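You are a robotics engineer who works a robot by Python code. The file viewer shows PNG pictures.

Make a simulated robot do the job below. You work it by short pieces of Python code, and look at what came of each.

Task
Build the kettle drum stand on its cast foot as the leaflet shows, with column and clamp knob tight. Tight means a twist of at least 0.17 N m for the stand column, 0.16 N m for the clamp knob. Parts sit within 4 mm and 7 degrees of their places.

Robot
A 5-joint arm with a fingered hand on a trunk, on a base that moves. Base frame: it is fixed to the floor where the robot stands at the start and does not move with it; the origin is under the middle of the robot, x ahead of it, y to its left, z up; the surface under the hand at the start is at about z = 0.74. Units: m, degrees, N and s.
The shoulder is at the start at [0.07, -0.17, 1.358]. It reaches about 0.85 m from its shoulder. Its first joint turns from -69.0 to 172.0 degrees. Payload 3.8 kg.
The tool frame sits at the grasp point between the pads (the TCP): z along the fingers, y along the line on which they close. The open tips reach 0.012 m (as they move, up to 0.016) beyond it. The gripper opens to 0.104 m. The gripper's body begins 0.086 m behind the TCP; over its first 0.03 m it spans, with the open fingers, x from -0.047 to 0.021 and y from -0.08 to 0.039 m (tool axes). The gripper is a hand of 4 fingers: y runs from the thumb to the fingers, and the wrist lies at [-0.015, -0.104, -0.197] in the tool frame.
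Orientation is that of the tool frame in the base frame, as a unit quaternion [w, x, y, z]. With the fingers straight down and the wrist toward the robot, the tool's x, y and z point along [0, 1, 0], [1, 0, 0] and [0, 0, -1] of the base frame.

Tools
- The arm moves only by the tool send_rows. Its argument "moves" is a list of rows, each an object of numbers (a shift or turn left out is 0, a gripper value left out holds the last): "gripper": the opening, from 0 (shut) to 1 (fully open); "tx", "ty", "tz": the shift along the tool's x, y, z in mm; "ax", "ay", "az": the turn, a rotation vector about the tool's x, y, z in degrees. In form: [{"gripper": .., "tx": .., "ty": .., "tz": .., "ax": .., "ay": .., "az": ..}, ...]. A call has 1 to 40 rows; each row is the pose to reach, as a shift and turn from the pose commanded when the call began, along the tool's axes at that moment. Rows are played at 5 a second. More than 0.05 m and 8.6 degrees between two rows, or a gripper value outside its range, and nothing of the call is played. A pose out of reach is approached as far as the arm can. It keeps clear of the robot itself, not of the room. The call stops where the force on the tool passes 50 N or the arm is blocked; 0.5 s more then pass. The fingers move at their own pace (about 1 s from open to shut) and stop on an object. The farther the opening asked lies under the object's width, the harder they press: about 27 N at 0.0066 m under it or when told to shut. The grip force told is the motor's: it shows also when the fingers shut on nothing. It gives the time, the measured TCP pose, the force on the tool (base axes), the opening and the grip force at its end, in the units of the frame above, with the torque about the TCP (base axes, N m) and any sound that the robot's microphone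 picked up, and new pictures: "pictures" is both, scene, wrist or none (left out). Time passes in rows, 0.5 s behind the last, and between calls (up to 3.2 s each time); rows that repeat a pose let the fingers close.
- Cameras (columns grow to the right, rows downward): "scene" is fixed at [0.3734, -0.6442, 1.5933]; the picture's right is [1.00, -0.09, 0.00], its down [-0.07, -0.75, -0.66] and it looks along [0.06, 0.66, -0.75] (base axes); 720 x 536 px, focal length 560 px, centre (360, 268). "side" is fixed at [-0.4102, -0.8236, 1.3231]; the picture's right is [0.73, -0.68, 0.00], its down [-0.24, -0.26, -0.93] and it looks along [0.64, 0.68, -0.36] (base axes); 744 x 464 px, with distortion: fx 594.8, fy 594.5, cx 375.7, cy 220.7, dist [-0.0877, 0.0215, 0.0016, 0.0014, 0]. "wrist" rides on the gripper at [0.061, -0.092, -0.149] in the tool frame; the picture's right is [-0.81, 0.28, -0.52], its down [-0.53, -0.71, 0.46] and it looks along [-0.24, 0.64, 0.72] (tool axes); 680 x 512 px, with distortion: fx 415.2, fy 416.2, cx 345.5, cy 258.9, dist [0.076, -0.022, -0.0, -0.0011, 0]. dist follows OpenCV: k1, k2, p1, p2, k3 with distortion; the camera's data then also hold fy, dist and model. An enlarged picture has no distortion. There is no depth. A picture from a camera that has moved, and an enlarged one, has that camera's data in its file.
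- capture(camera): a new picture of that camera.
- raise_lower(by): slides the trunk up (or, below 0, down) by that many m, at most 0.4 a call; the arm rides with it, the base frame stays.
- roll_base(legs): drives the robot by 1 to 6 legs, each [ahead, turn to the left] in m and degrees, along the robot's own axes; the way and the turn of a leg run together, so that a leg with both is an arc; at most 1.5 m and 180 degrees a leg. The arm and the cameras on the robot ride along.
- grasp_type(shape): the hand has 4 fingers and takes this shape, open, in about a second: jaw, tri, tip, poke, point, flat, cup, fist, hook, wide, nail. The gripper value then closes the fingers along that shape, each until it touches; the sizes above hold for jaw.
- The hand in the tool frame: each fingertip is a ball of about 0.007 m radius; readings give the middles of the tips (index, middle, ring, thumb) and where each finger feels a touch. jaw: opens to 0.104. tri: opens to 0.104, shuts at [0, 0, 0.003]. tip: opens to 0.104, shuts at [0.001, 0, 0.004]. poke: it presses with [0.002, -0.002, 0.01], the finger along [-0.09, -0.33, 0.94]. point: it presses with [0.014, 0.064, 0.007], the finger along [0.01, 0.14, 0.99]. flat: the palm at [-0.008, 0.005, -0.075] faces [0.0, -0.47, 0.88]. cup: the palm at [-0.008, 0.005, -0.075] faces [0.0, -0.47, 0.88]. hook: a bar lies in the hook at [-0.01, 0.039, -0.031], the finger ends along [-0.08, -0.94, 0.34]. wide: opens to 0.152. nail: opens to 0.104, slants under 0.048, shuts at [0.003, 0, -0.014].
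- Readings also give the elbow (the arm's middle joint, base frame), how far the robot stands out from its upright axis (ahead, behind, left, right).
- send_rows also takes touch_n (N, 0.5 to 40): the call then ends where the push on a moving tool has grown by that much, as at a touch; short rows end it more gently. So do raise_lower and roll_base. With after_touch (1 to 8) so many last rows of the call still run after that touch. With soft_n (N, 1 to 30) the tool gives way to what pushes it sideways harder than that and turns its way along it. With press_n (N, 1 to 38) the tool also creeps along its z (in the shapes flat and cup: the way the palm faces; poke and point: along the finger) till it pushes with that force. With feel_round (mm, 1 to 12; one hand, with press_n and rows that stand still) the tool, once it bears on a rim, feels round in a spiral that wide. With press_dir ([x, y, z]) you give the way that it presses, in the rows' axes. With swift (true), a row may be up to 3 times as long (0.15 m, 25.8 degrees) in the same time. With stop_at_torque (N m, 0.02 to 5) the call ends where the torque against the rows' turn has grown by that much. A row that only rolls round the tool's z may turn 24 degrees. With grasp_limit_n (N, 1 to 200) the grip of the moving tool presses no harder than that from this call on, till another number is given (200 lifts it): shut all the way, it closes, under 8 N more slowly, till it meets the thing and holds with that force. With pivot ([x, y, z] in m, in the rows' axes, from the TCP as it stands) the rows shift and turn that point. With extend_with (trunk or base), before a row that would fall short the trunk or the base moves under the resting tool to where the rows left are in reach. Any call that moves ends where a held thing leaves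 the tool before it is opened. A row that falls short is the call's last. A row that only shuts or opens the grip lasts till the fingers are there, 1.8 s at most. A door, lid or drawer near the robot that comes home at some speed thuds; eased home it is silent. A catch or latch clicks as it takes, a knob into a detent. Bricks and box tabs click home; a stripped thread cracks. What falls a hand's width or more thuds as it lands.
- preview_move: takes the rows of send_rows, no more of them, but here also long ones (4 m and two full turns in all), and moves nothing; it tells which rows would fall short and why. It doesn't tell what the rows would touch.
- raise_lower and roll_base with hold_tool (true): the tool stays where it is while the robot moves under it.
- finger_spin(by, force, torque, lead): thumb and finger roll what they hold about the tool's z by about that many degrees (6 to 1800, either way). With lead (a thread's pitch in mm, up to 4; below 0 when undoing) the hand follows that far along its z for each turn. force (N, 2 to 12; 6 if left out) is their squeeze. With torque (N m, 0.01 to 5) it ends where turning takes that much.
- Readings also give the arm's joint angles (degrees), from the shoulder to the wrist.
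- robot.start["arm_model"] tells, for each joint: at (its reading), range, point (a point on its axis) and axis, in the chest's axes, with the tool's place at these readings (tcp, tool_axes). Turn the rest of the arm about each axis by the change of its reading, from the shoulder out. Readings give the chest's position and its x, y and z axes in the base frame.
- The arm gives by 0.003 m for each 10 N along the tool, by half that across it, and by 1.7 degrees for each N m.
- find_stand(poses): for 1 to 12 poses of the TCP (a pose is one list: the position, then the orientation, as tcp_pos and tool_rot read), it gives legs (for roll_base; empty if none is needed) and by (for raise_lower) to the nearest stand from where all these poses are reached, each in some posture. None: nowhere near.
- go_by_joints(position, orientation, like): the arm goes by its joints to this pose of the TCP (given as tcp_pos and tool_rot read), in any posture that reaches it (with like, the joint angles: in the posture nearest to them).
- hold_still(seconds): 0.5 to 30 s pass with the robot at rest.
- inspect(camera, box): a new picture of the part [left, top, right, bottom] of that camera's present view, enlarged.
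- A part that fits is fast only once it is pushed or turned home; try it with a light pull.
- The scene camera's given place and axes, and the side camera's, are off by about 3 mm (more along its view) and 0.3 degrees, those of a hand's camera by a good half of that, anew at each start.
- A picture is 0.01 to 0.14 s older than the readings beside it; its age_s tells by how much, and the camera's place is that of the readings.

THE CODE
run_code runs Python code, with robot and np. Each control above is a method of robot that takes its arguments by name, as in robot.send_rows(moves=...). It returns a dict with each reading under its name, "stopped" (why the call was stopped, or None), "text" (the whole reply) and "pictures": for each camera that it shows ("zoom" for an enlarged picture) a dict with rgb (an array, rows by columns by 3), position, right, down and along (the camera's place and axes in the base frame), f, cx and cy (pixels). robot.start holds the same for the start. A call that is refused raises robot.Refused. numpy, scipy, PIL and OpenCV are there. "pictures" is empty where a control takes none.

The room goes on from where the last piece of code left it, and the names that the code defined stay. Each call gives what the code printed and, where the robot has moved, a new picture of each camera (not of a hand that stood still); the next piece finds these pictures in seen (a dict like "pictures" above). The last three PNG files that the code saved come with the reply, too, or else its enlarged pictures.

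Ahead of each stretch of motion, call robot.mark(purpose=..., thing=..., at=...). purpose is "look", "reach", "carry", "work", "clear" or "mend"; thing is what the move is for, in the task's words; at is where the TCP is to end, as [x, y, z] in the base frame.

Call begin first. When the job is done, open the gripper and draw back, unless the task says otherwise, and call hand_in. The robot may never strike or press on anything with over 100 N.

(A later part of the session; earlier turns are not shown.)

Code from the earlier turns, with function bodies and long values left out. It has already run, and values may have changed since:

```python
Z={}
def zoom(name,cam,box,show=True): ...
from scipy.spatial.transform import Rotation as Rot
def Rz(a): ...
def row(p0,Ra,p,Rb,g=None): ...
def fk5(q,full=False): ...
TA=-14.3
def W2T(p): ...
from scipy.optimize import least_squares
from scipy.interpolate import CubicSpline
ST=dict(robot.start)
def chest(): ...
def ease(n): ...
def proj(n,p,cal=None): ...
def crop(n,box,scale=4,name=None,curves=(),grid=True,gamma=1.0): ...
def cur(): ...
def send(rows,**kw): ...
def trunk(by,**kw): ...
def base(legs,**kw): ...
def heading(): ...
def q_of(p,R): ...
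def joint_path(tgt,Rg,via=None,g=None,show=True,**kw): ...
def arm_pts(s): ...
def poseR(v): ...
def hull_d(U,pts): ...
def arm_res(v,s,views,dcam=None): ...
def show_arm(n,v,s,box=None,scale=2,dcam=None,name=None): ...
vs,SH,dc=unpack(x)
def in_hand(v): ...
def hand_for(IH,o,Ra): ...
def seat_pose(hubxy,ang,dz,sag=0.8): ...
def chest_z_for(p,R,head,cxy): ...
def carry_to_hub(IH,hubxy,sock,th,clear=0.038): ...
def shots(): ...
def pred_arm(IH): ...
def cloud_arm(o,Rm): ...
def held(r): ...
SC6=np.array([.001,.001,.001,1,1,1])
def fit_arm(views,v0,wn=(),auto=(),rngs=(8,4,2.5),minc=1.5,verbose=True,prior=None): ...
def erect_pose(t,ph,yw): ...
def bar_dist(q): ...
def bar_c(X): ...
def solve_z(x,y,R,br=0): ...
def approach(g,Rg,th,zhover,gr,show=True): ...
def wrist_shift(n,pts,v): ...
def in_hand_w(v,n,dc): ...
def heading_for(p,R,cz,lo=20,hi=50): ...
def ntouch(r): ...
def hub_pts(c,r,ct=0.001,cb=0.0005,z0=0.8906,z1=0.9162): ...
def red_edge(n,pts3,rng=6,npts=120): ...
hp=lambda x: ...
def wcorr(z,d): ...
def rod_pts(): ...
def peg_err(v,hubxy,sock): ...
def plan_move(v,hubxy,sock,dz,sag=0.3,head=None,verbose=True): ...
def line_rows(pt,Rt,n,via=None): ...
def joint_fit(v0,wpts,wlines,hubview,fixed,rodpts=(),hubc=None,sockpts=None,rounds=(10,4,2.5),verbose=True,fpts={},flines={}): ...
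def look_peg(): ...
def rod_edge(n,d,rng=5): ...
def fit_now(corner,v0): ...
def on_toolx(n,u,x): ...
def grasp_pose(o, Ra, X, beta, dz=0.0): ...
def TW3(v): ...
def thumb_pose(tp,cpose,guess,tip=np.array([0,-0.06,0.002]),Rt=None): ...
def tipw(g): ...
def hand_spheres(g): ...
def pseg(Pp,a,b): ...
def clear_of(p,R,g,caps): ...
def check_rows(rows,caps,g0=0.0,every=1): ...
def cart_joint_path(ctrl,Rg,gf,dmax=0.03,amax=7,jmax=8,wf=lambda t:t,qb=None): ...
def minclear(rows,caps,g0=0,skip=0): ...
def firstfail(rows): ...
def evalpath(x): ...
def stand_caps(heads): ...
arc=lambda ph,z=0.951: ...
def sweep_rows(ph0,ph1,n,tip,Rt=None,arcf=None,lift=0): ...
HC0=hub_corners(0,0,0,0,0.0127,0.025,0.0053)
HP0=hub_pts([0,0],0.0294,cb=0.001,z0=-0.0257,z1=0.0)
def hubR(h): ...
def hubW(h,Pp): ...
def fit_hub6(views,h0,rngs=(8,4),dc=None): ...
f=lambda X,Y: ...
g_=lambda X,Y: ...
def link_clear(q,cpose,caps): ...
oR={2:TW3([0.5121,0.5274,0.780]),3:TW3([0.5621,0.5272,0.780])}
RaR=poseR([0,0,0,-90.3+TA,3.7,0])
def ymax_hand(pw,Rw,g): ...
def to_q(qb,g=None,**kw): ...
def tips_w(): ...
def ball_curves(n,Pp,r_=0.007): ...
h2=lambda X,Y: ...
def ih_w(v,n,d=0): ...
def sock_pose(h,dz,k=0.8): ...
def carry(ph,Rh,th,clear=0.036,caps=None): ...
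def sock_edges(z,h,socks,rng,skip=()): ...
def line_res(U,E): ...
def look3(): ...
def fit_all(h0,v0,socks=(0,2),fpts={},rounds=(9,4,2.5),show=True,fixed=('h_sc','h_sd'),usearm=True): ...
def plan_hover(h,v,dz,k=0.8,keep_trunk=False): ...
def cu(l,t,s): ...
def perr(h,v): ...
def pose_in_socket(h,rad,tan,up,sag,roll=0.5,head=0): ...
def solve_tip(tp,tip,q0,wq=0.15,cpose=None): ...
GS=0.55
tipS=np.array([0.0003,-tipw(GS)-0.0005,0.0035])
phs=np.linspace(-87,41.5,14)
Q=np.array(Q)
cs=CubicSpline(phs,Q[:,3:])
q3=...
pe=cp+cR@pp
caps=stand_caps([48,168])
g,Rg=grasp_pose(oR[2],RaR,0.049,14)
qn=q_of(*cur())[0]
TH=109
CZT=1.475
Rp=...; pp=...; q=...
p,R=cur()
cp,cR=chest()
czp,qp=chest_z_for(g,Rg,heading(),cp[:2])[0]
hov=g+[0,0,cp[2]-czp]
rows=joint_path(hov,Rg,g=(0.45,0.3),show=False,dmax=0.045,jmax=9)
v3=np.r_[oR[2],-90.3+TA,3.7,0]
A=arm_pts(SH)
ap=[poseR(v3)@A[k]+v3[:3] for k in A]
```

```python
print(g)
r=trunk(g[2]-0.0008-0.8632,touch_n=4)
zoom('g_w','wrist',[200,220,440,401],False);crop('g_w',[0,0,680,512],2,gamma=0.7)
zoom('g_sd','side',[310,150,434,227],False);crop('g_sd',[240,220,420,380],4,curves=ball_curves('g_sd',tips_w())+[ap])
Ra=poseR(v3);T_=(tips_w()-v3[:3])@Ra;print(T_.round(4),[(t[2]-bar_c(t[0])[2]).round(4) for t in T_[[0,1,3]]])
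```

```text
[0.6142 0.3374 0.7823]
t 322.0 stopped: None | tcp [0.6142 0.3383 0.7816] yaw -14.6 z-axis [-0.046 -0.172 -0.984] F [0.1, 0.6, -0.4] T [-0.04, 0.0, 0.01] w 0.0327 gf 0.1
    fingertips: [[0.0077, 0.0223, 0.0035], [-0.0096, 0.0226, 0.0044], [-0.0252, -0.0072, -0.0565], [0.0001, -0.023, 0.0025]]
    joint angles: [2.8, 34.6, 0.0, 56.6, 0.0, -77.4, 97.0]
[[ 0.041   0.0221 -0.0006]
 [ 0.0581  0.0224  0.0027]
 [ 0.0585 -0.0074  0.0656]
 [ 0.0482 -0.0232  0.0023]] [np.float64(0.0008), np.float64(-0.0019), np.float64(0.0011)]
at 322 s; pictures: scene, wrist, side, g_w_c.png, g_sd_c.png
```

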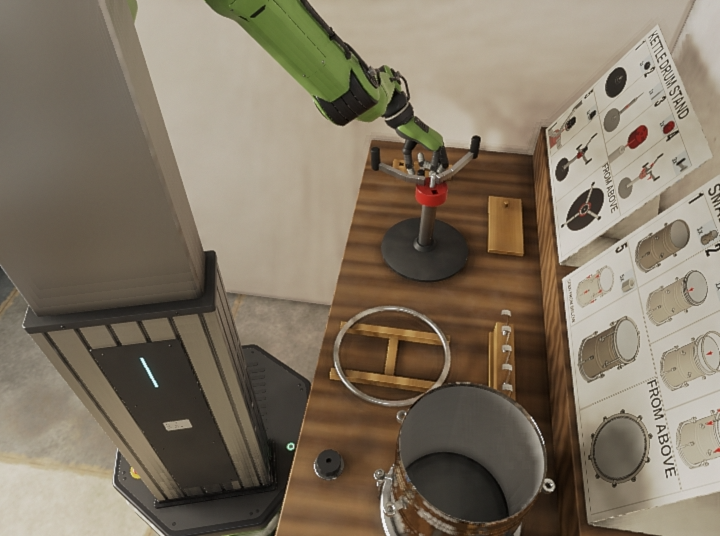

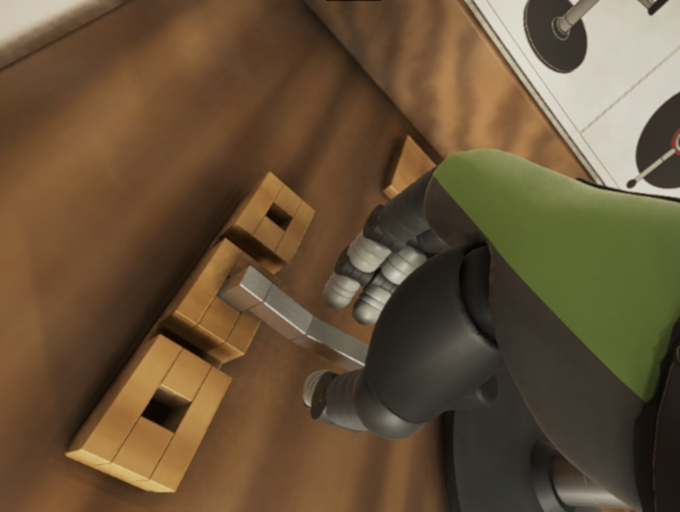

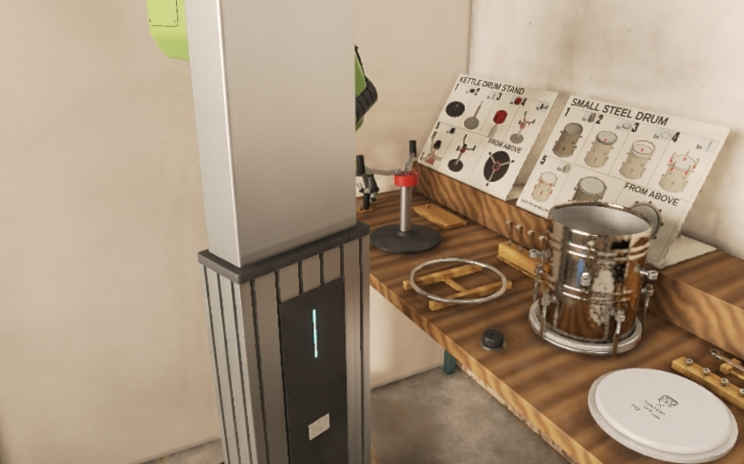

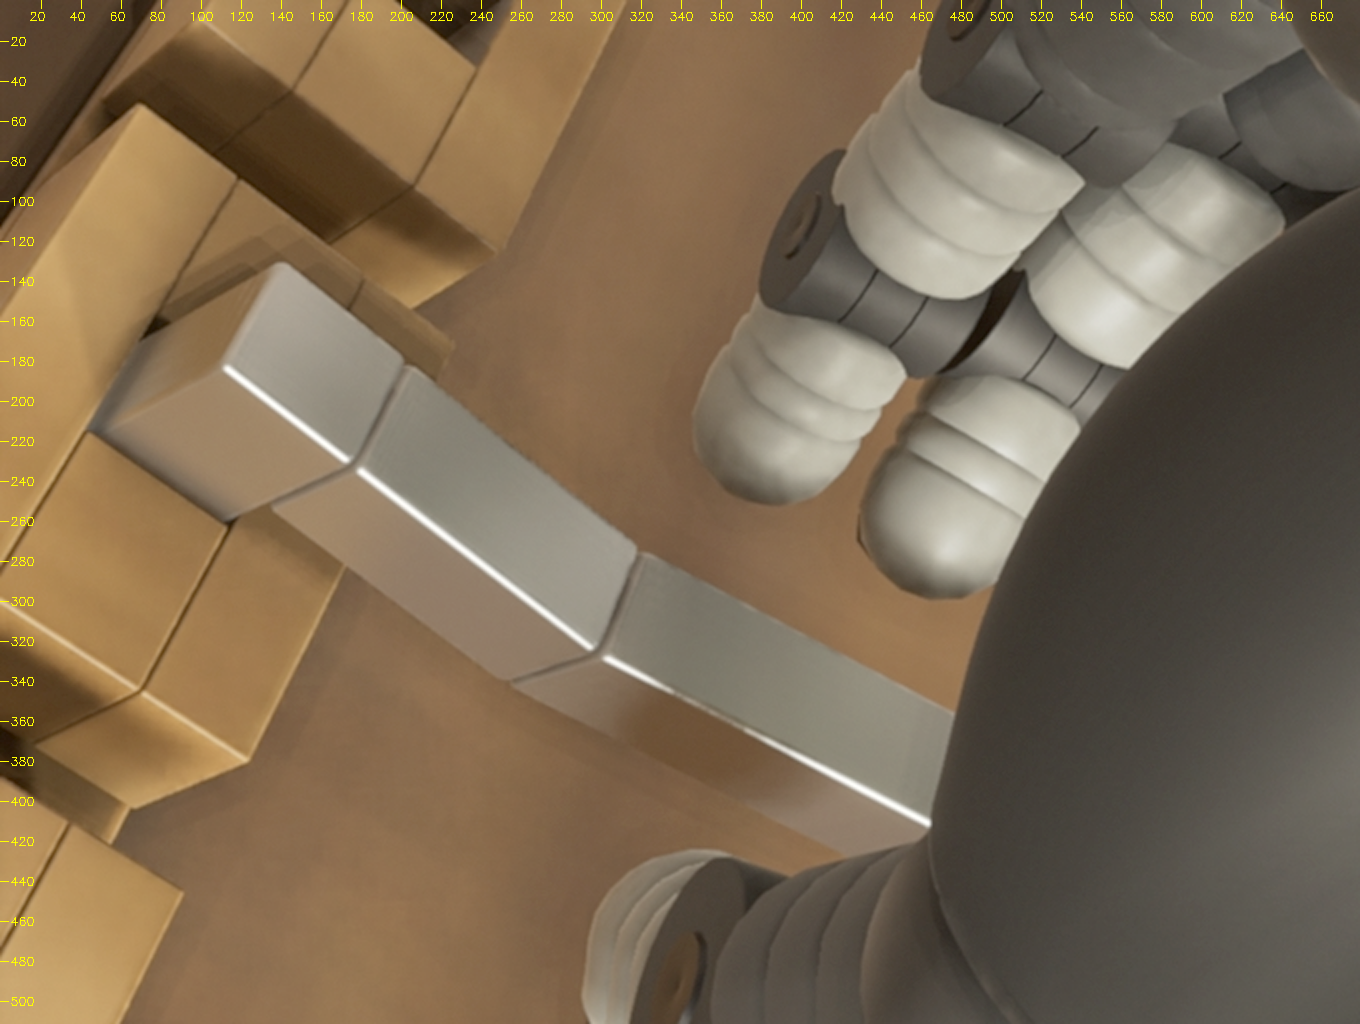

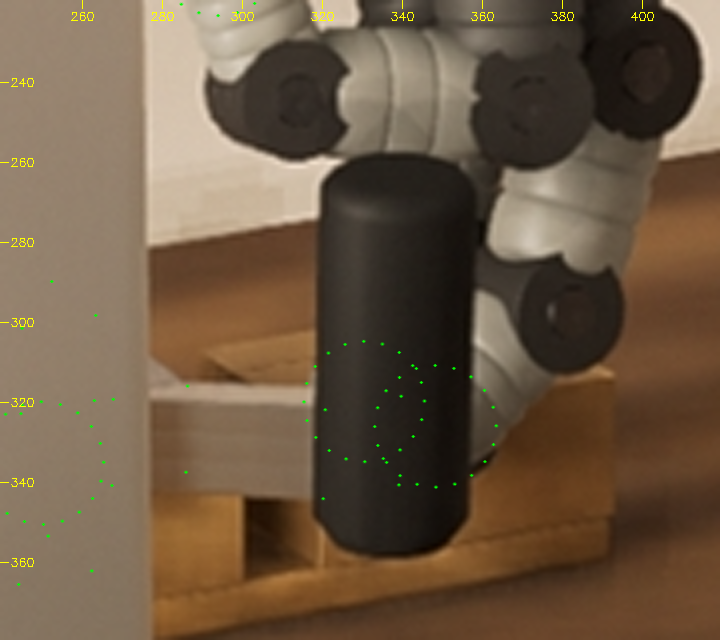

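```python
W_={'pts':{'tbr':h2(283,257),'tbl':h2(223,366),'tsr':h2(409,360),'tsl':h2(354,466),'usl':h2(270,505),'tkr':h2(642,548),'tkl':h2(600,654),'ukl':h2(508,684)},'lines':[(('tkl','tjl'),h2(930,824)),(('tkr','tjr'),h2(953,712)),(('ukl','ujl'),h2(840,855))]}
so=least_squares(lambda y:np.r_[arm_res(v3,SH,{'g_w':W_},{'g_w':y*0.001}),y/1.5],np.zeros(3),loss='soft_l1')
print('arm seems shifted by',so.x.round(2),np.sqrt(np.mean(so.fun**2)))
T_=((tips_w()-v3[:3]-so.x*0.001)@Ra);print(T_.round(4),[(t[2]-bar_c(t[0])[2]).round(4) for t in T_[[0,1,3]]])
vw,_=fit_arm({'g_w':W_},v3);T_=((tips_w()-vw[:3])@poseR(vw));print(T_.round(4),[(t[2]-bar_c(t[0])[2]).round(4) for t in T_[[0,1,3]]])
```

```text
arm seems shifted by [-0.57 -1.65 -0.89] 0.8746337850709771
[[ 0.0393  0.0222  0.0002]
 [ 0.0563  0.0225  0.0035]
 [ 0.0567 -0.0072  0.0664]
 [ 0.0464 -0.0231  0.003 ]] [np.float64(0.0022), np.float64(-0.0005), np.float64(0.0026)]
arm(table) [0.5119 0.5257 0.7791] dir -90.12 sag 3.75 roll 0.17 wrist offs [0. 0. 0.] rms 0.81
[[ 0.0393  0.0221  0.0002]
 [ 0.0563  0.0224  0.0035]
 [ 0.0566 -0.0072  0.0664]
 [ 0.0463 -0.0232  0.0031]] [np.float64(0.0022), np.float64(-0.0005), np.float64(0.0027)]
at 322 s; pictures: none, as the robot has not moved
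```

```python
r=trunk(-0.002)
r=send([dict(gripper=0.12),dict(gripper=0.0),dict(gripper=0.0)],grasp_limit_n=16)
zoom('g_w','wrist',[200,220,440,401])
```

```text
t 322.6 stopped: None | tcp [0.615  0.3391 0.7795] yaw -14.5 z-axis [-0.047 -0.17  -0.984] F [0.1, 0.0, 0.8] T [0.01, 0.01, 0.01] w 0.0327 gf 0.1
    fingertips: [[0.0077, 0.0223, 0.0035], [-0.0096, 0.0226, 0.0044], [-0.0252, -0.0072, -0.0565], [0.0001, -0.023, 0.0025]]
    joint angles: [3.0, 34.4, 0.0, 55.8, 0.0, -76.7, 97.0]
t 324.5 stopped: None | tcp [0.6147 0.3392 0.7797] yaw -14.5 z-axis [-0.047 -0.167 -0.985] F [-1.4, 0.2, 0.2] T [0.02, -0.05, 0.05] w 0.0104 gf 16.0
    mean force: [-0.33, -0.02, 0.06]
    fingertips: [[0.0079, 0.0104, 0.0032], [-0.009, 0.0097, 0.0037], [-0.0252, -0.0066, -0.063], [0.0005, -0.0102, 0.0025]]
    touch: [[0.007, 0.0052, 0.0028], [-0.0086, 0.0049, 0.0034], -, [0.0002, -0.0048, 0.0019]]
    joint angles: [3.0, 34.4, 0.0, 55.9, 0.0, -76.7, 97.0]
at 324 s; pictures: scene, wrist, side, g_w.png
```

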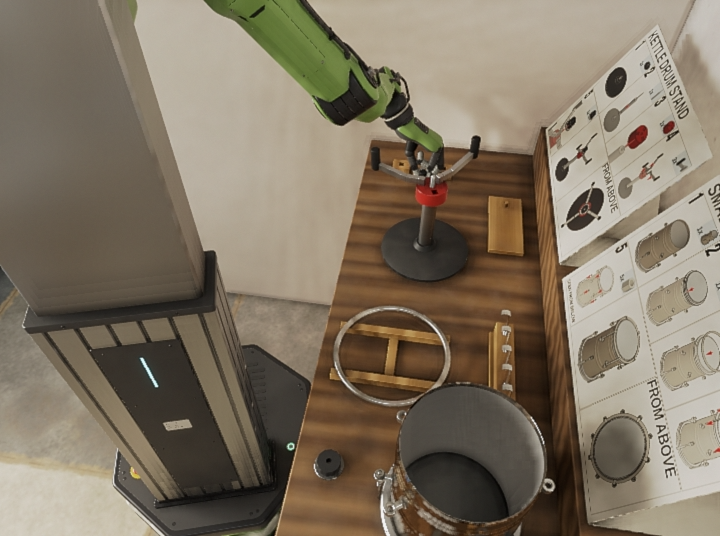

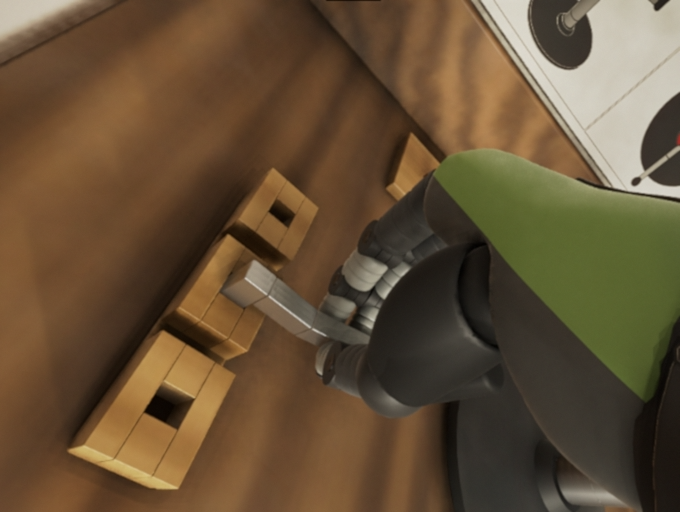

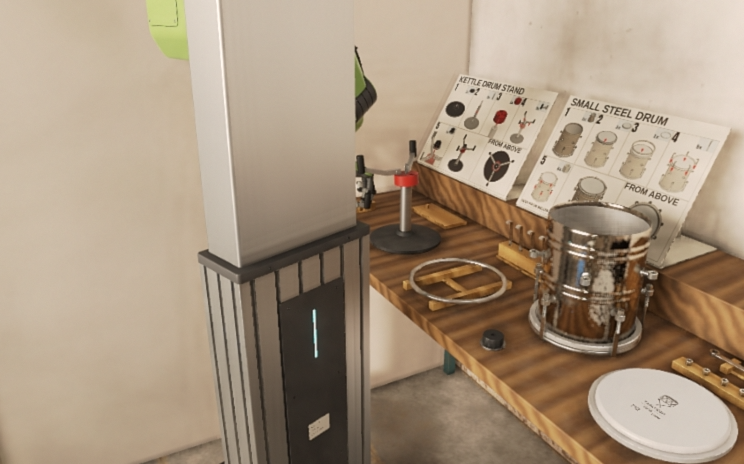

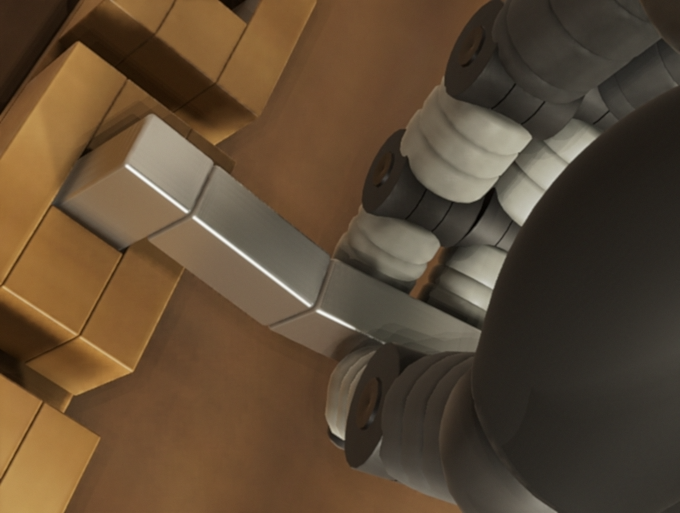

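```python
robot.mark(purpose='carry',thing='arm 3',at=[0.593,0.07,0.934])
r=trunk(0.03,touch_n=5)
zoom('i_w','wrist',[185,245,345,365],False);crop('i_w',[0,0,680,512],2,gamma=0.7)
zoom('h_sc','scene',[390,130,510,219],False);zoom('h_sd','side',[350,125,474,202],False)
def fit_hub_auto(h0,socks=(0,),rounds=(8,5,3,2.5),views=('h_sc','h_sd')):
    x=h0/SC6;D={}
    def res(y):
        h=y*SC6;out=[]
        for n in views:
            if len(D['s',n]): out.append(line_res(proj(Z[n],hubW(h,HC0)),D['s',n])*0.6)
            if len(D['r',n]): out.append(hull_d(proj(Z[n],hubW(h,HP0)),D['r',n])*0.3)
        return np.concatenate(out)
    for rng in rounds:
        for n in views: D['s',n]=sock_edges(Z[n],x*SC6,socks,rng*0.6);D['r',n]=red_edge(n,hubW(x*SC6,HP0),rng)
        so=least_squares(res,x,loss='soft_l1');x=so.x
    h=x*SC6;print('hub',h[:3].round(4),round(h[3]-TA,2),h[4:].round(2),'rms',np.sqrt(np.mean(so.fun**2)).round(2),{k[0]+k[1]:len(d) for k,d in D.items()});return h
H3=fit_hub_auto(np.array([0.5882,0.136,0.917,-73+TA,-3.8,0]))
crop('h_sc',[130,240,380,470],4,curves=[hubW(H3,HC0),hubW(H3,HP0[192:][::3])],gamma=0.8)
```

```text
t 327.0 stopped: None | tcp [0.6143 0.3382 0.8089] yaw -14.6 z-axis [-0.041 -0.172 -0.984] F [-0.4, -0.5, 0.3] T [0.03, 0.0, 0.04] w 0.0103 gf 15.8
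    fingertips: [[0.0079, 0.0104, 0.0032], [-0.009, 0.0097, 0.0037], [-0.0254, -0.0038, -0.0648], [0.0005, -0.0102, 0.0025]]
    touch: [[0.0082, 0.0049, 0.0028], [-0.0092, 0.0051, 0.0024], -, [0.0005, -0.0049, 0.0018]]
    joint angles: [2.5, 34.7, 0.0, 57.3, 0.0, -77.9, 97.2]
hub [0.5878 0.1362 0.9168] -71.35 [-3.71 -1.29] rms 0.18 {'sh_sc': 20, 'rh_sc': 80, 'sh_sd': 17, 'rh_sd': 58}
at 327 s; pictures: scene, wrist, side, i_w_c.png, h_sc_c.png
```

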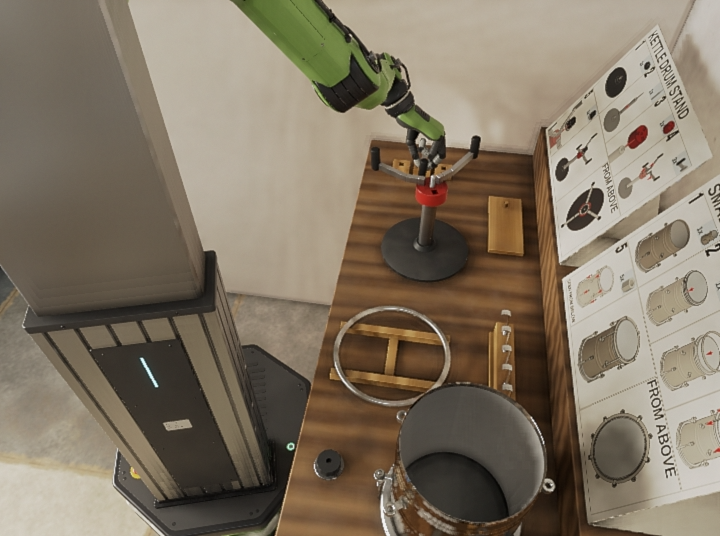

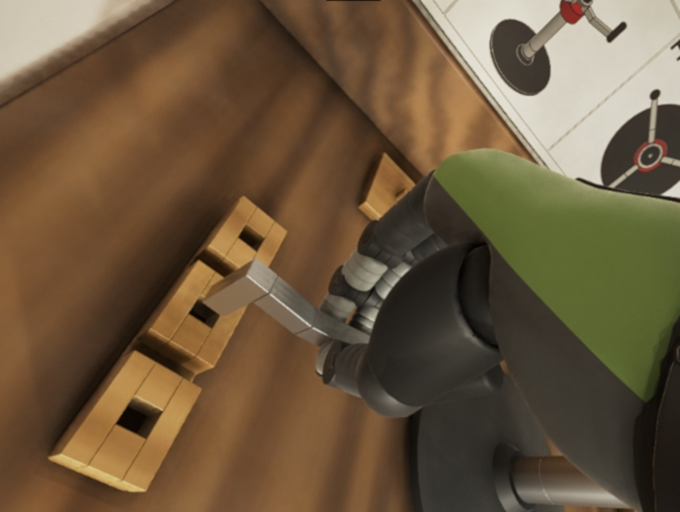

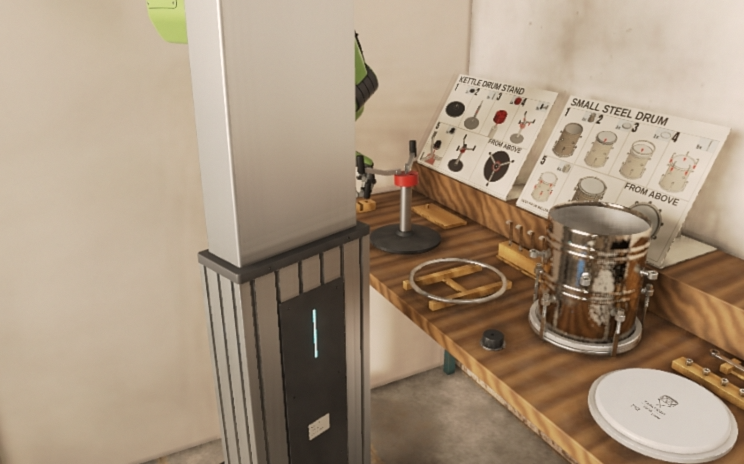

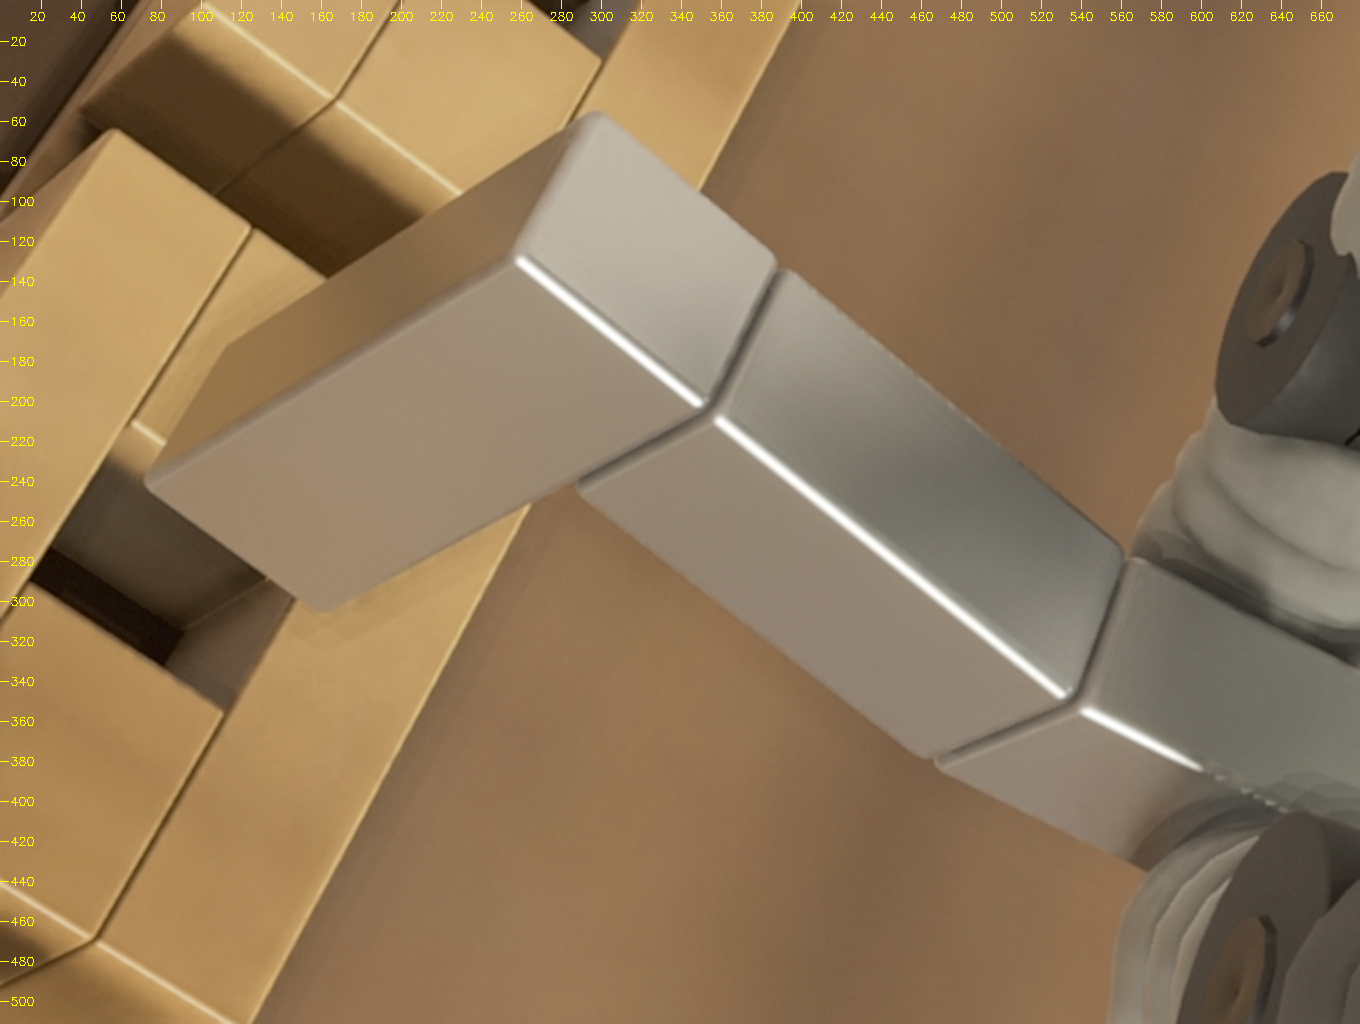

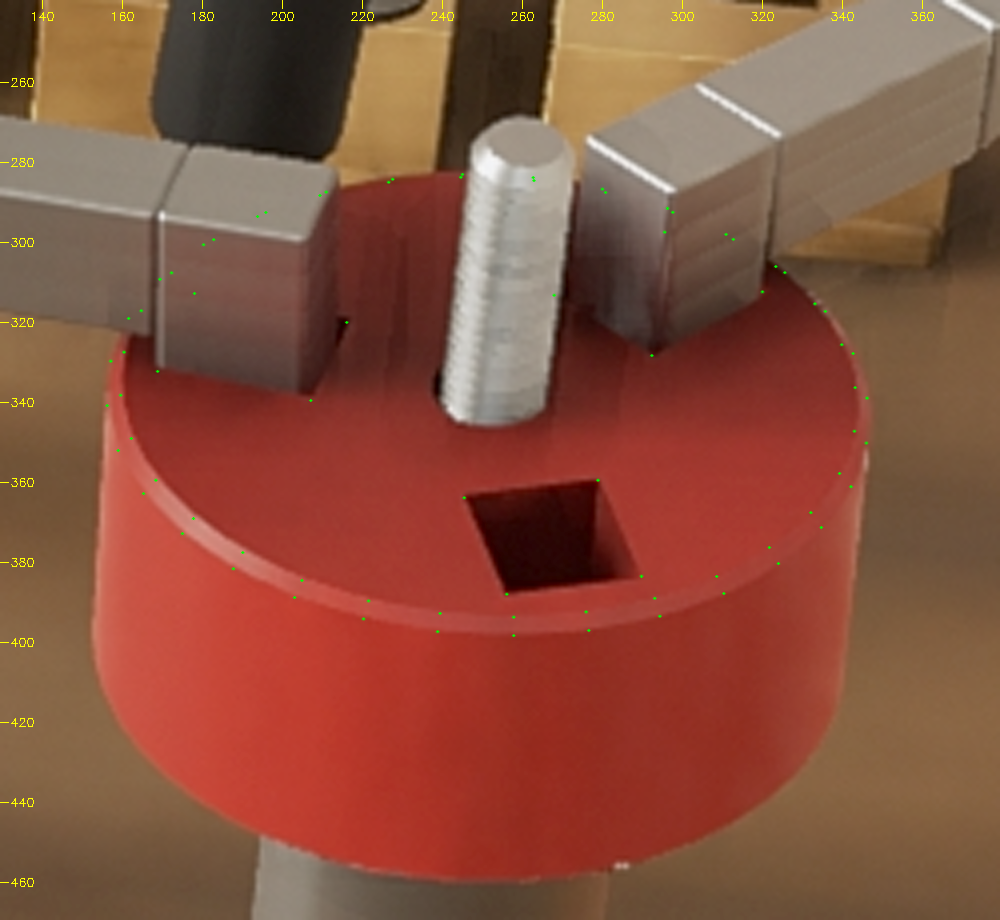

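```python
IW={'pts':{'tbr':h2(597,108),'tbl':h2(515,257),'tsr':h2(783,262),'tsl':h2(711,411),'usl':h2(573,483),'bbl':h2(141,484),'bsl':h2(323,614),'bbr':h2(226,346),'tkr':h2(1128,553),'tkl':h2(1075,702),'ukl':h2(930,762)},
    'lines':[(('ukl','ujl'),h2(1145,872)),(('tkr','tjr'),h2(1358,668)),(('tkl','tjl'),h2(1200,769))]}
vw,_=fit_arm({'i_w':IW},v3+[0,0,0.03,0,0,0]);IH=ih_w(vw,'i_w');print(IH[0],Rot.from_matrix(IH[1]).as_euler('ZYX',degrees=True))
T_=(np.array(ST['fingertips'])-IH[0])@IH[1];print(T_.round(4),[(t[2]-bar_c(t[0])[2]).round(4) for t in T_[[0,1,3]]])
ph,Rh=hand_for(IH,*sock_pose(H3,0.0,0.6));print(W2T(ph),Rz(-TA)@Rh[:,2])
cp,cR=chest();print(cp)
for th in range(72,92,2): print(th,chest_z_for(ph,Rh,th+TA,cp[:2]))
```

```text
arm(table) [0.5151 0.5267 0.8101] dir -90.7 sag 3.79 roll -3.98 wrist offs [0. 0. 0.] rms 0.87
[ 0.0438  0.0022 -0.0097] [-179.6376  -13.8842  175.7645]
[[ 0.0379  0.0087 -0.0033]
 [ 0.0545  0.0079  0.0002]
 [ 0.054  -0.0107  0.0695]
 [ 0.0451 -0.012  -0.0023]] [np.float64(-0.0008), np.float64(-0.0031), np.float64(-0.0024)]
[0.5537 0.2174 0.9534] [ 0.1665 -0.2374 -0.9571]
[0.074  0.0183 1.4199]
72 [(np.float64(1.3129), array([ -16.,   47.,  135., -111.,   65.]))]
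74 [(np.float64(1.3349), array([ -21.,   48.,  132., -106.,   70.]))]
76 [(np.float64(1.3539), array([ -25.,   50.,  130., -103.,   75.]))]
78 [(np.float64(1.3707), array([ -29.,   51.,  128., -100.,   80.]))]
80 [(np.float64(1.3856), array([-32.,  52., 126., -97.,  84.]))]
82 [(np.float64(1.3992), array([-35.,  53., 125., -95.,  88.]))]
84 [(np.float64(1.4114), array([-38.,  54., 123., -93.,  92.]))]
86 [(np.float64(1.4226), array([-41.,  54., 121., -91.,  95.]))]
88 [(np.float64(1.4328), array([-43.,  54., 119., -89.,  98.]))]
90 [(np.float64(1.4422), array([-45.,  55., 118., -87., 102.]))]
at 327 s; pictures: none, as the robot has not moved
```

```python
caps=stand_caps([48.5,168.5]);th=84
cz=chest_z_for(ph,Rh,th+TA,cp[:2])[0][0];rel=Rz(-(th+TA))@(ph-np.r_[cp[:2],cz]);Rrel=Rz(-(th+TA))@Rh
LP=np.array([[0,0,-SH['L']+0.004],[0,0,-0.015],[0.03,0,-0.005],[0.06,0,0.005],[0.0896,0,0.012]]);LR=np.array([0.008,0.008,0.007,0.007,0.01])
def load_clear(pp,Rp):
    Pp=pp+(IH[0]+LP@IH[1].T)@Rp.T;return round(min((pseg(Pp,a,b)-LR-r_).min() for a,b,r_ in caps)*1000,1)
for t in np.linspace(heading()-TA,th-1.5,10):
    pp=np.r_[cp[:2],cz+0.037]+Rz(t+TA)@rel;Rp=Rz(t+TA)@Rrel
    print(round(t),W2T(pp).round(3),'load',load_clear(pp,Rp),'hand',clear_of(pp,Rp,0.05,caps))
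```

```text
107 [0.441 0.396 0.99 ] load 72.3 hand (np.float64(76.4), 8, 0)
105 [0.458 0.378 0.99 ] load 69.9 hand (np.float64(63.6), 8, 0)
102 [0.474 0.358 0.99 ] load 68.6 hand (np.float64(55.9), 8, 0)
99 [0.489 0.338 0.99 ] load 59.4 hand (np.float64(54.8), 8, 0)
96 [0.503 0.318 0.99 ] load 52.0 hand (np.float64(54.7), 2, 16)
94 [0.517 0.296 0.99 ] load 47.6 hand (np.float64(42.6), 2, 16)
91 [0.529 0.274 0.99 ] load 32.5 hand (np.float64(35.8), 2, 12)
88 [0.54  0.251 0.99 ] load 16.8 hand (np.float64(38.5), 2, 12)
85 [0.55  0.228 0.99 ] load 10.0 hand (np.float64(52.3), 2, 12)
82 [0.558 0.205 0.99 ] load 25.1 hand (np.float64(68.0), 1, 12)
at 327 s; pictures: none, as the robot has not moved
```

```python
cz=carry(ph,Rh,84,clear=0.038,caps=caps)
KBOX=[60,240,280,406];look3();crop('i_w',[0,0,680,512],2,gamma=0.7)
```

```text
trunk by 0.02950000000000008
t 328.1 stopped: None | tcp [0.6155 0.3374 0.8377] yaw -14.6 z-axis [-0.045 -0.17  -0.984] F [1.0, 0.4, -0.5] T [0.0, 0.0, -0.03] w 0.0105 gf 15.7
    fingertips: [[0.0079, 0.0104, 0.0032], [-0.009, 0.0097, 0.0037], [-0.0254, -0.0038, -0.0648], [0.0005, -0.0102, 0.0025]]
    touch: [[0.007, 0.0041, 0.0027], [-0.0096, 0.0053, 0.0023], -, [0.0, -0.0052, 0.0023]]
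    joint angles: [2.7, 34.6, 0.0, 56.6, 0.0, -77.4, 97.1]
min clear of load 0.07049844419539897 hand (np.float64(77.6), 8, 0) 14
t 331.4 stopped: None | tcp [0.5255 0.2764 0.993 ] yaw 28.1 z-axis [ 0.204 -0.21  -0.956] F [-0.5, -0.5, -0.8] T [-0.02, -0.01, -0.02] w 0.0105 gf 15.9
    fingertips: [[0.0079, 0.0104, 0.0032], [-0.009, 0.0097, 0.0037], [-0.0254, -0.0038, -0.0648], [0.0005, -0.0102, 0.0025]]
    touch: [[0.0076, 0.0056, 0.0027], [-0.0087, 0.0047, 0.0034], -, [-0.0003, -0.0047, 0.0017]]
    joint angles: [-37.3, 53.2, 0.0, 122.6, 0.0, -93.0, 91.1]
t 333.1 stopped: None | tcp [0.5901 0.076  0.9935] yaw 4.6 z-axis [ 0.105 -0.273 -0.956] F [-0.5, 0.3, 0.4] T [0.02, 0.0, -0.01] w 0.0105 gf 16.0
    fingertips: [[0.0079, 0.0104, 0.0032], [-0.009, 0.0097, 0.0037], [-0.0254, -0.0038, -0.0648], [0.0005, -0.0102, 0.0025]]
    touch: [[0.0072, 0.0057, 0.0036], [-0.0088, 0.0046, 0.0031], -, [0.0001, -0.0051, 0.0019]]
    joint angles: [-37.2, 53.1, 0.0, 122.5, 0.0, -93.1, 91.1]
chest [0.0738 0.019  1.4513] heading(table) 84.0819315821358
at 333 s; pictures: scene, wrist, side, i_w_c.png
```

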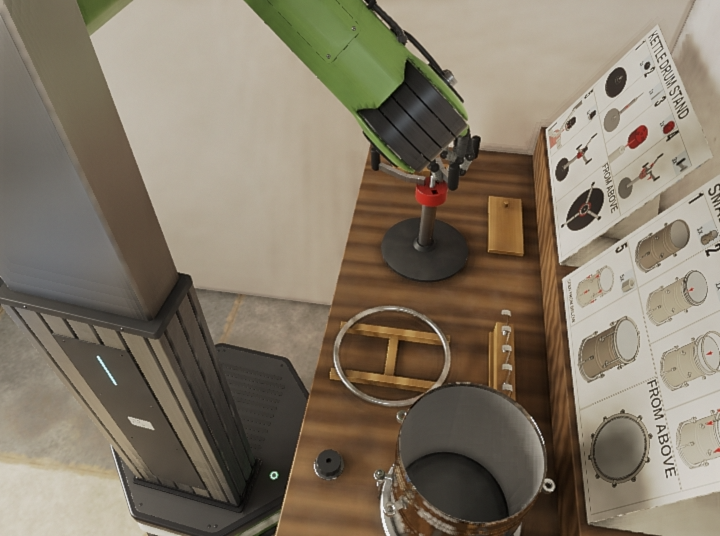

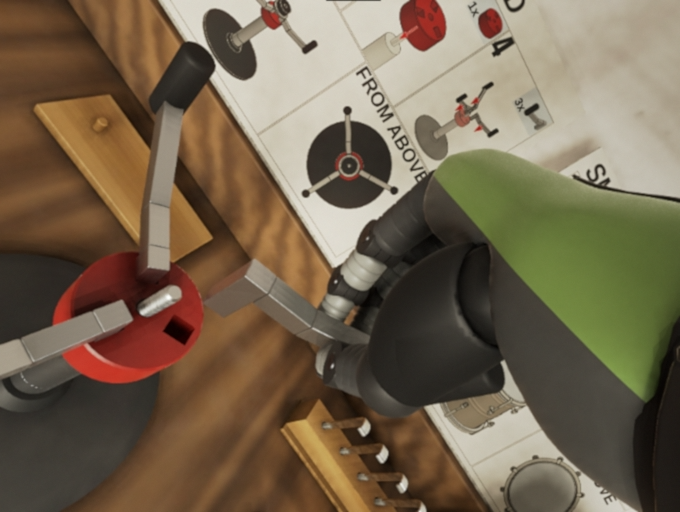

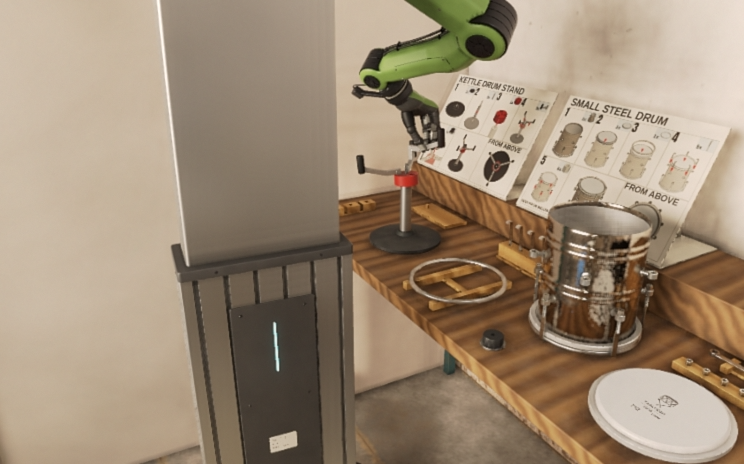

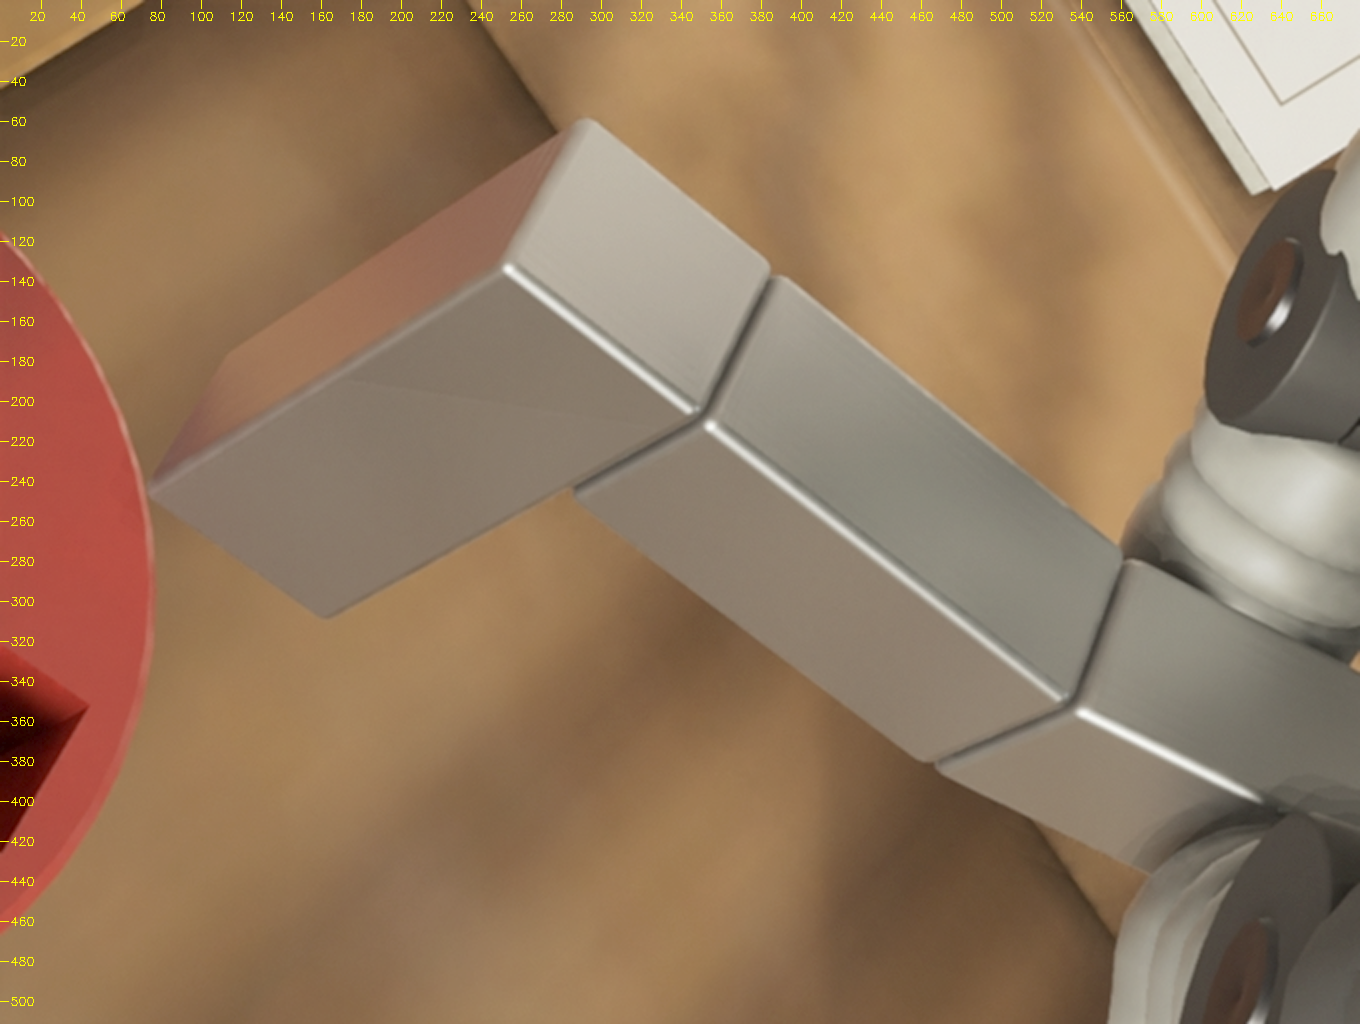

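```python
IW={'pts':{'tbr':h2(589,114),'tbl':h2(504,267),'tsr':h2(776,268),'tsl':h2(703,418),'usl':h2(568,488),'bbl':h2(143,494),'bsl':h2(327,621),'bbr':h2(228,355),'tkr':h2(1126,555),'tkl':h2(1071,706),'ukl':h2(930,766)},
    'lines':[(('ukl','ujl'),h2(1148,874)),(('tkr','tjr'),h2(1350,666)),(('tkl','tjl'),h2(1260,800))]}
Hn,Vn,dwn=fit_all(H3,pred_arm(IH),socks=(0,),rounds=(12,7,4,2.5));perr(Hn,Vn)
pt_,Rt_,byz,ph=plan_hover(Hn,Vn,0.003,k=0.7)
```

```text
hub [0.5879 0.1362 0.9168] -71.64 [-3.64 -1.13] | arm [0.5882 0.1229 0.9881] -71.48 [-3.35  1.48] | wcorr [-1.19 -0.21 -0.29 -0.09 -0.23  0.12] rms 0.36 {'sk_w': 15, 'rk_w': 94, 'sh_sc': 20, 'rh_sc': 83, 'ph_sc': 66, 'sh_sd': 20, 'rh_sd': 56, 'ph_sd': 64}
peg end in socket frame (radial, tangential, up) mm [-1.19  0.75 37.58] angles (heading, sag, roll) [0.19 0.36 0.62]
peg end - socket mouth, world mm [-0.08  3.63 37.43]
arm shift [  0.5  -4.1 -12. ] rot [ 0.69  0.92 -0.22] then trunk -0.023 mis if no trunk -4.03
at 333 s; pictures: k_w2_c.png, h_sc_c.png, h_sd_c.png
```

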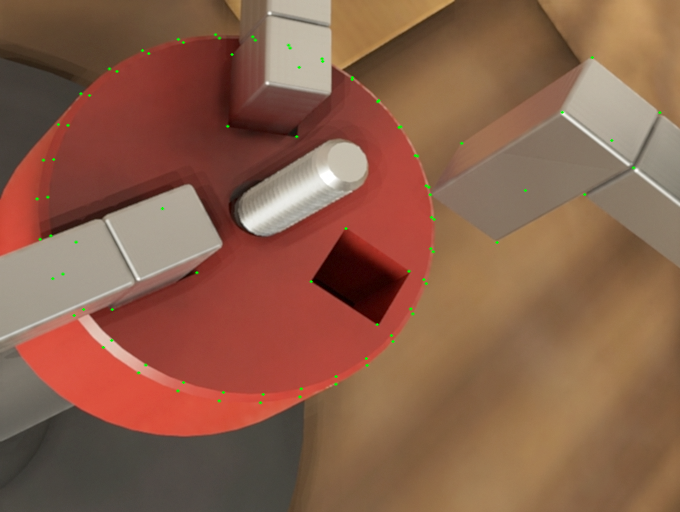

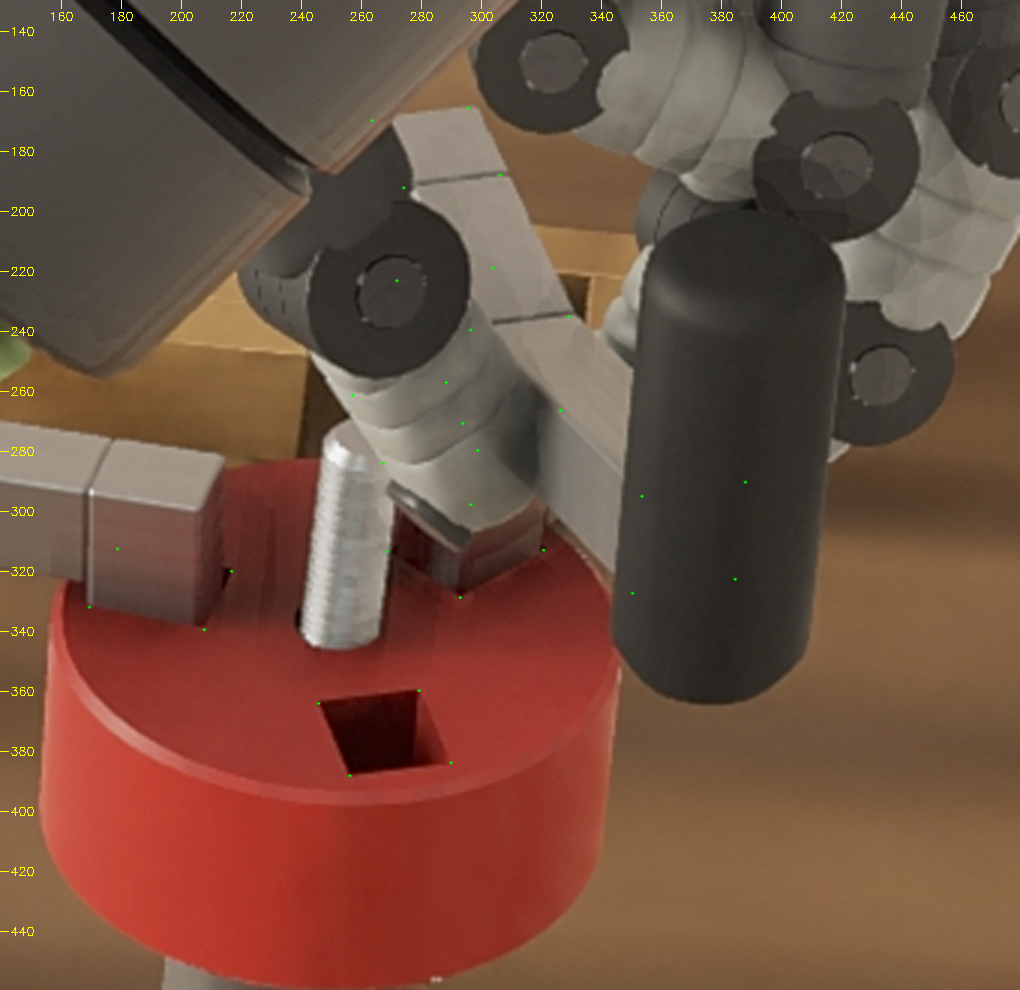

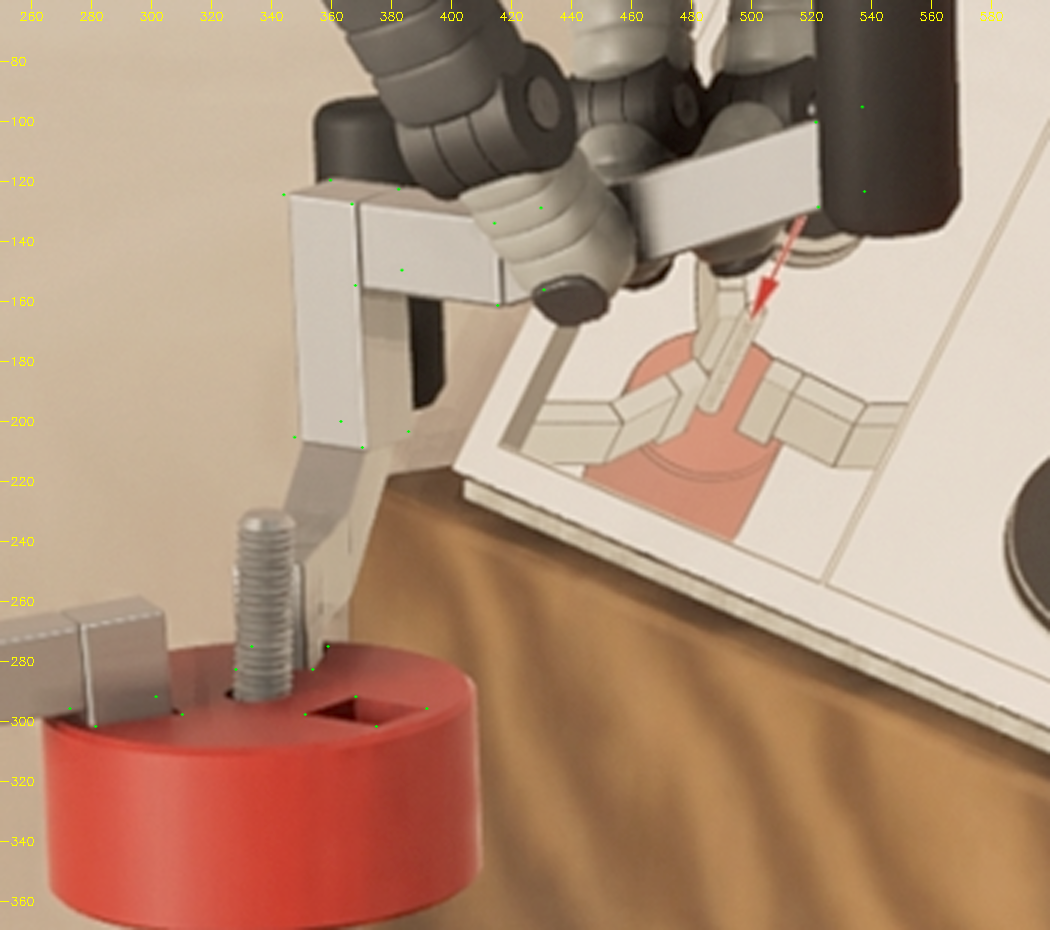

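```python
p,R=cur();IHn=(R.T@(Vn[:3]-p),R.T@poseR(Vn))
pt_=pt_+[0,0.0003,0]
r=send(line_rows(pt_,Rt_,4,via=np.r_[pt_[:2],p[2]-0.003]))
r=trunk(byz)
KBOX=[90,215,300,373];look3()
Hn,Vn,dwn=fit_all(Hn,pred_arm(IHn),socks=(0,),rounds=(12,7,4,2.5),show=False);perr(Hn,Vn)
crop('i_w',[0,0,680,512],2,gamma=0.7);crop('h_sd',[320,190,440,320],8,gamma=0.8);crop('h_sc',[220,290,330,410],8,gamma=0.8)
```

```text
t 334.3 stopped: None | tcp [0.5924 0.0723 0.9808] yaw 4.6 z-axis [ 0.089 -0.262 -0.961] F [-0.3, 0.1, -1.1] T [0.01, 0.0, -0.02] w 0.0094 gf 15.3
    fingertips: [[0.0082, 0.0087, 0.0036], [-0.009, 0.0097, 0.0037], [-0.0254, -0.0038, -0.0648], [0.0005, -0.0102, 0.0025]]
    touch: [[0.0074, 0.005, 0.0028], [-0.0082, 0.0053, 0.0032], -, [0.0003, -0.0051, 0.0021]]
    joint angles: [-37.9, 52.6, 0.0, 120.6, 0.0, -90.1, 91.6]
t 335.3 stopped: None | tcp [0.5925 0.0722 0.9588] yaw 4.7 z-axis [ 0.091 -0.263 -0.961] F [0.7, 0.3, 0.1] T [0.01, 0.01, 0.0] w 0.0094 gf 15.8
    fingertips: [[0.0082, 0.0087, 0.0036], [-0.009, 0.0097, 0.0037], [-0.0254, -0.0038, -0.0648], [0.0005, -0.0102, 0.0025]]
    touch: [[0.0076, 0.0049, 0.0034], [-0.009, 0.0048, 0.0034], -, [0.0, -0.0044, 0.0021]]
    joint angles: [-37.9, 52.6, 0.0, 120.6, 0.0, -90.1, 91.6]
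hub [0.588  0.1362 0.9167] -71.81 [-4.01 -1.21] | arm [0.5895 0.119  0.9545] -71.16 [-2.74  0.89] | wcorr [-2.21  0.17 -0.03 -0.1  -0.3   0.34] rms 0.4 {'sk_w': 10, 'rk_w': 72, 'sh_sc': 1, 'rh_sc': 50, 'ph_sc': 63, 'sh_sd': 7, 'rh_sd': 56, 'ph_sd': 66}
peg end in socket frame (radial, tangential, up) mm [0.27 0.96 3.77] angles (heading, sag, roll) [ 0.66  1.36 -0.  ]
peg end - socket mouth, world mm [0.9  0.06 3.8 ]
at 335 s; pictures: scene, wrist, side, i_w_c.png, h_sd_c.png, h_sc_c.png
```

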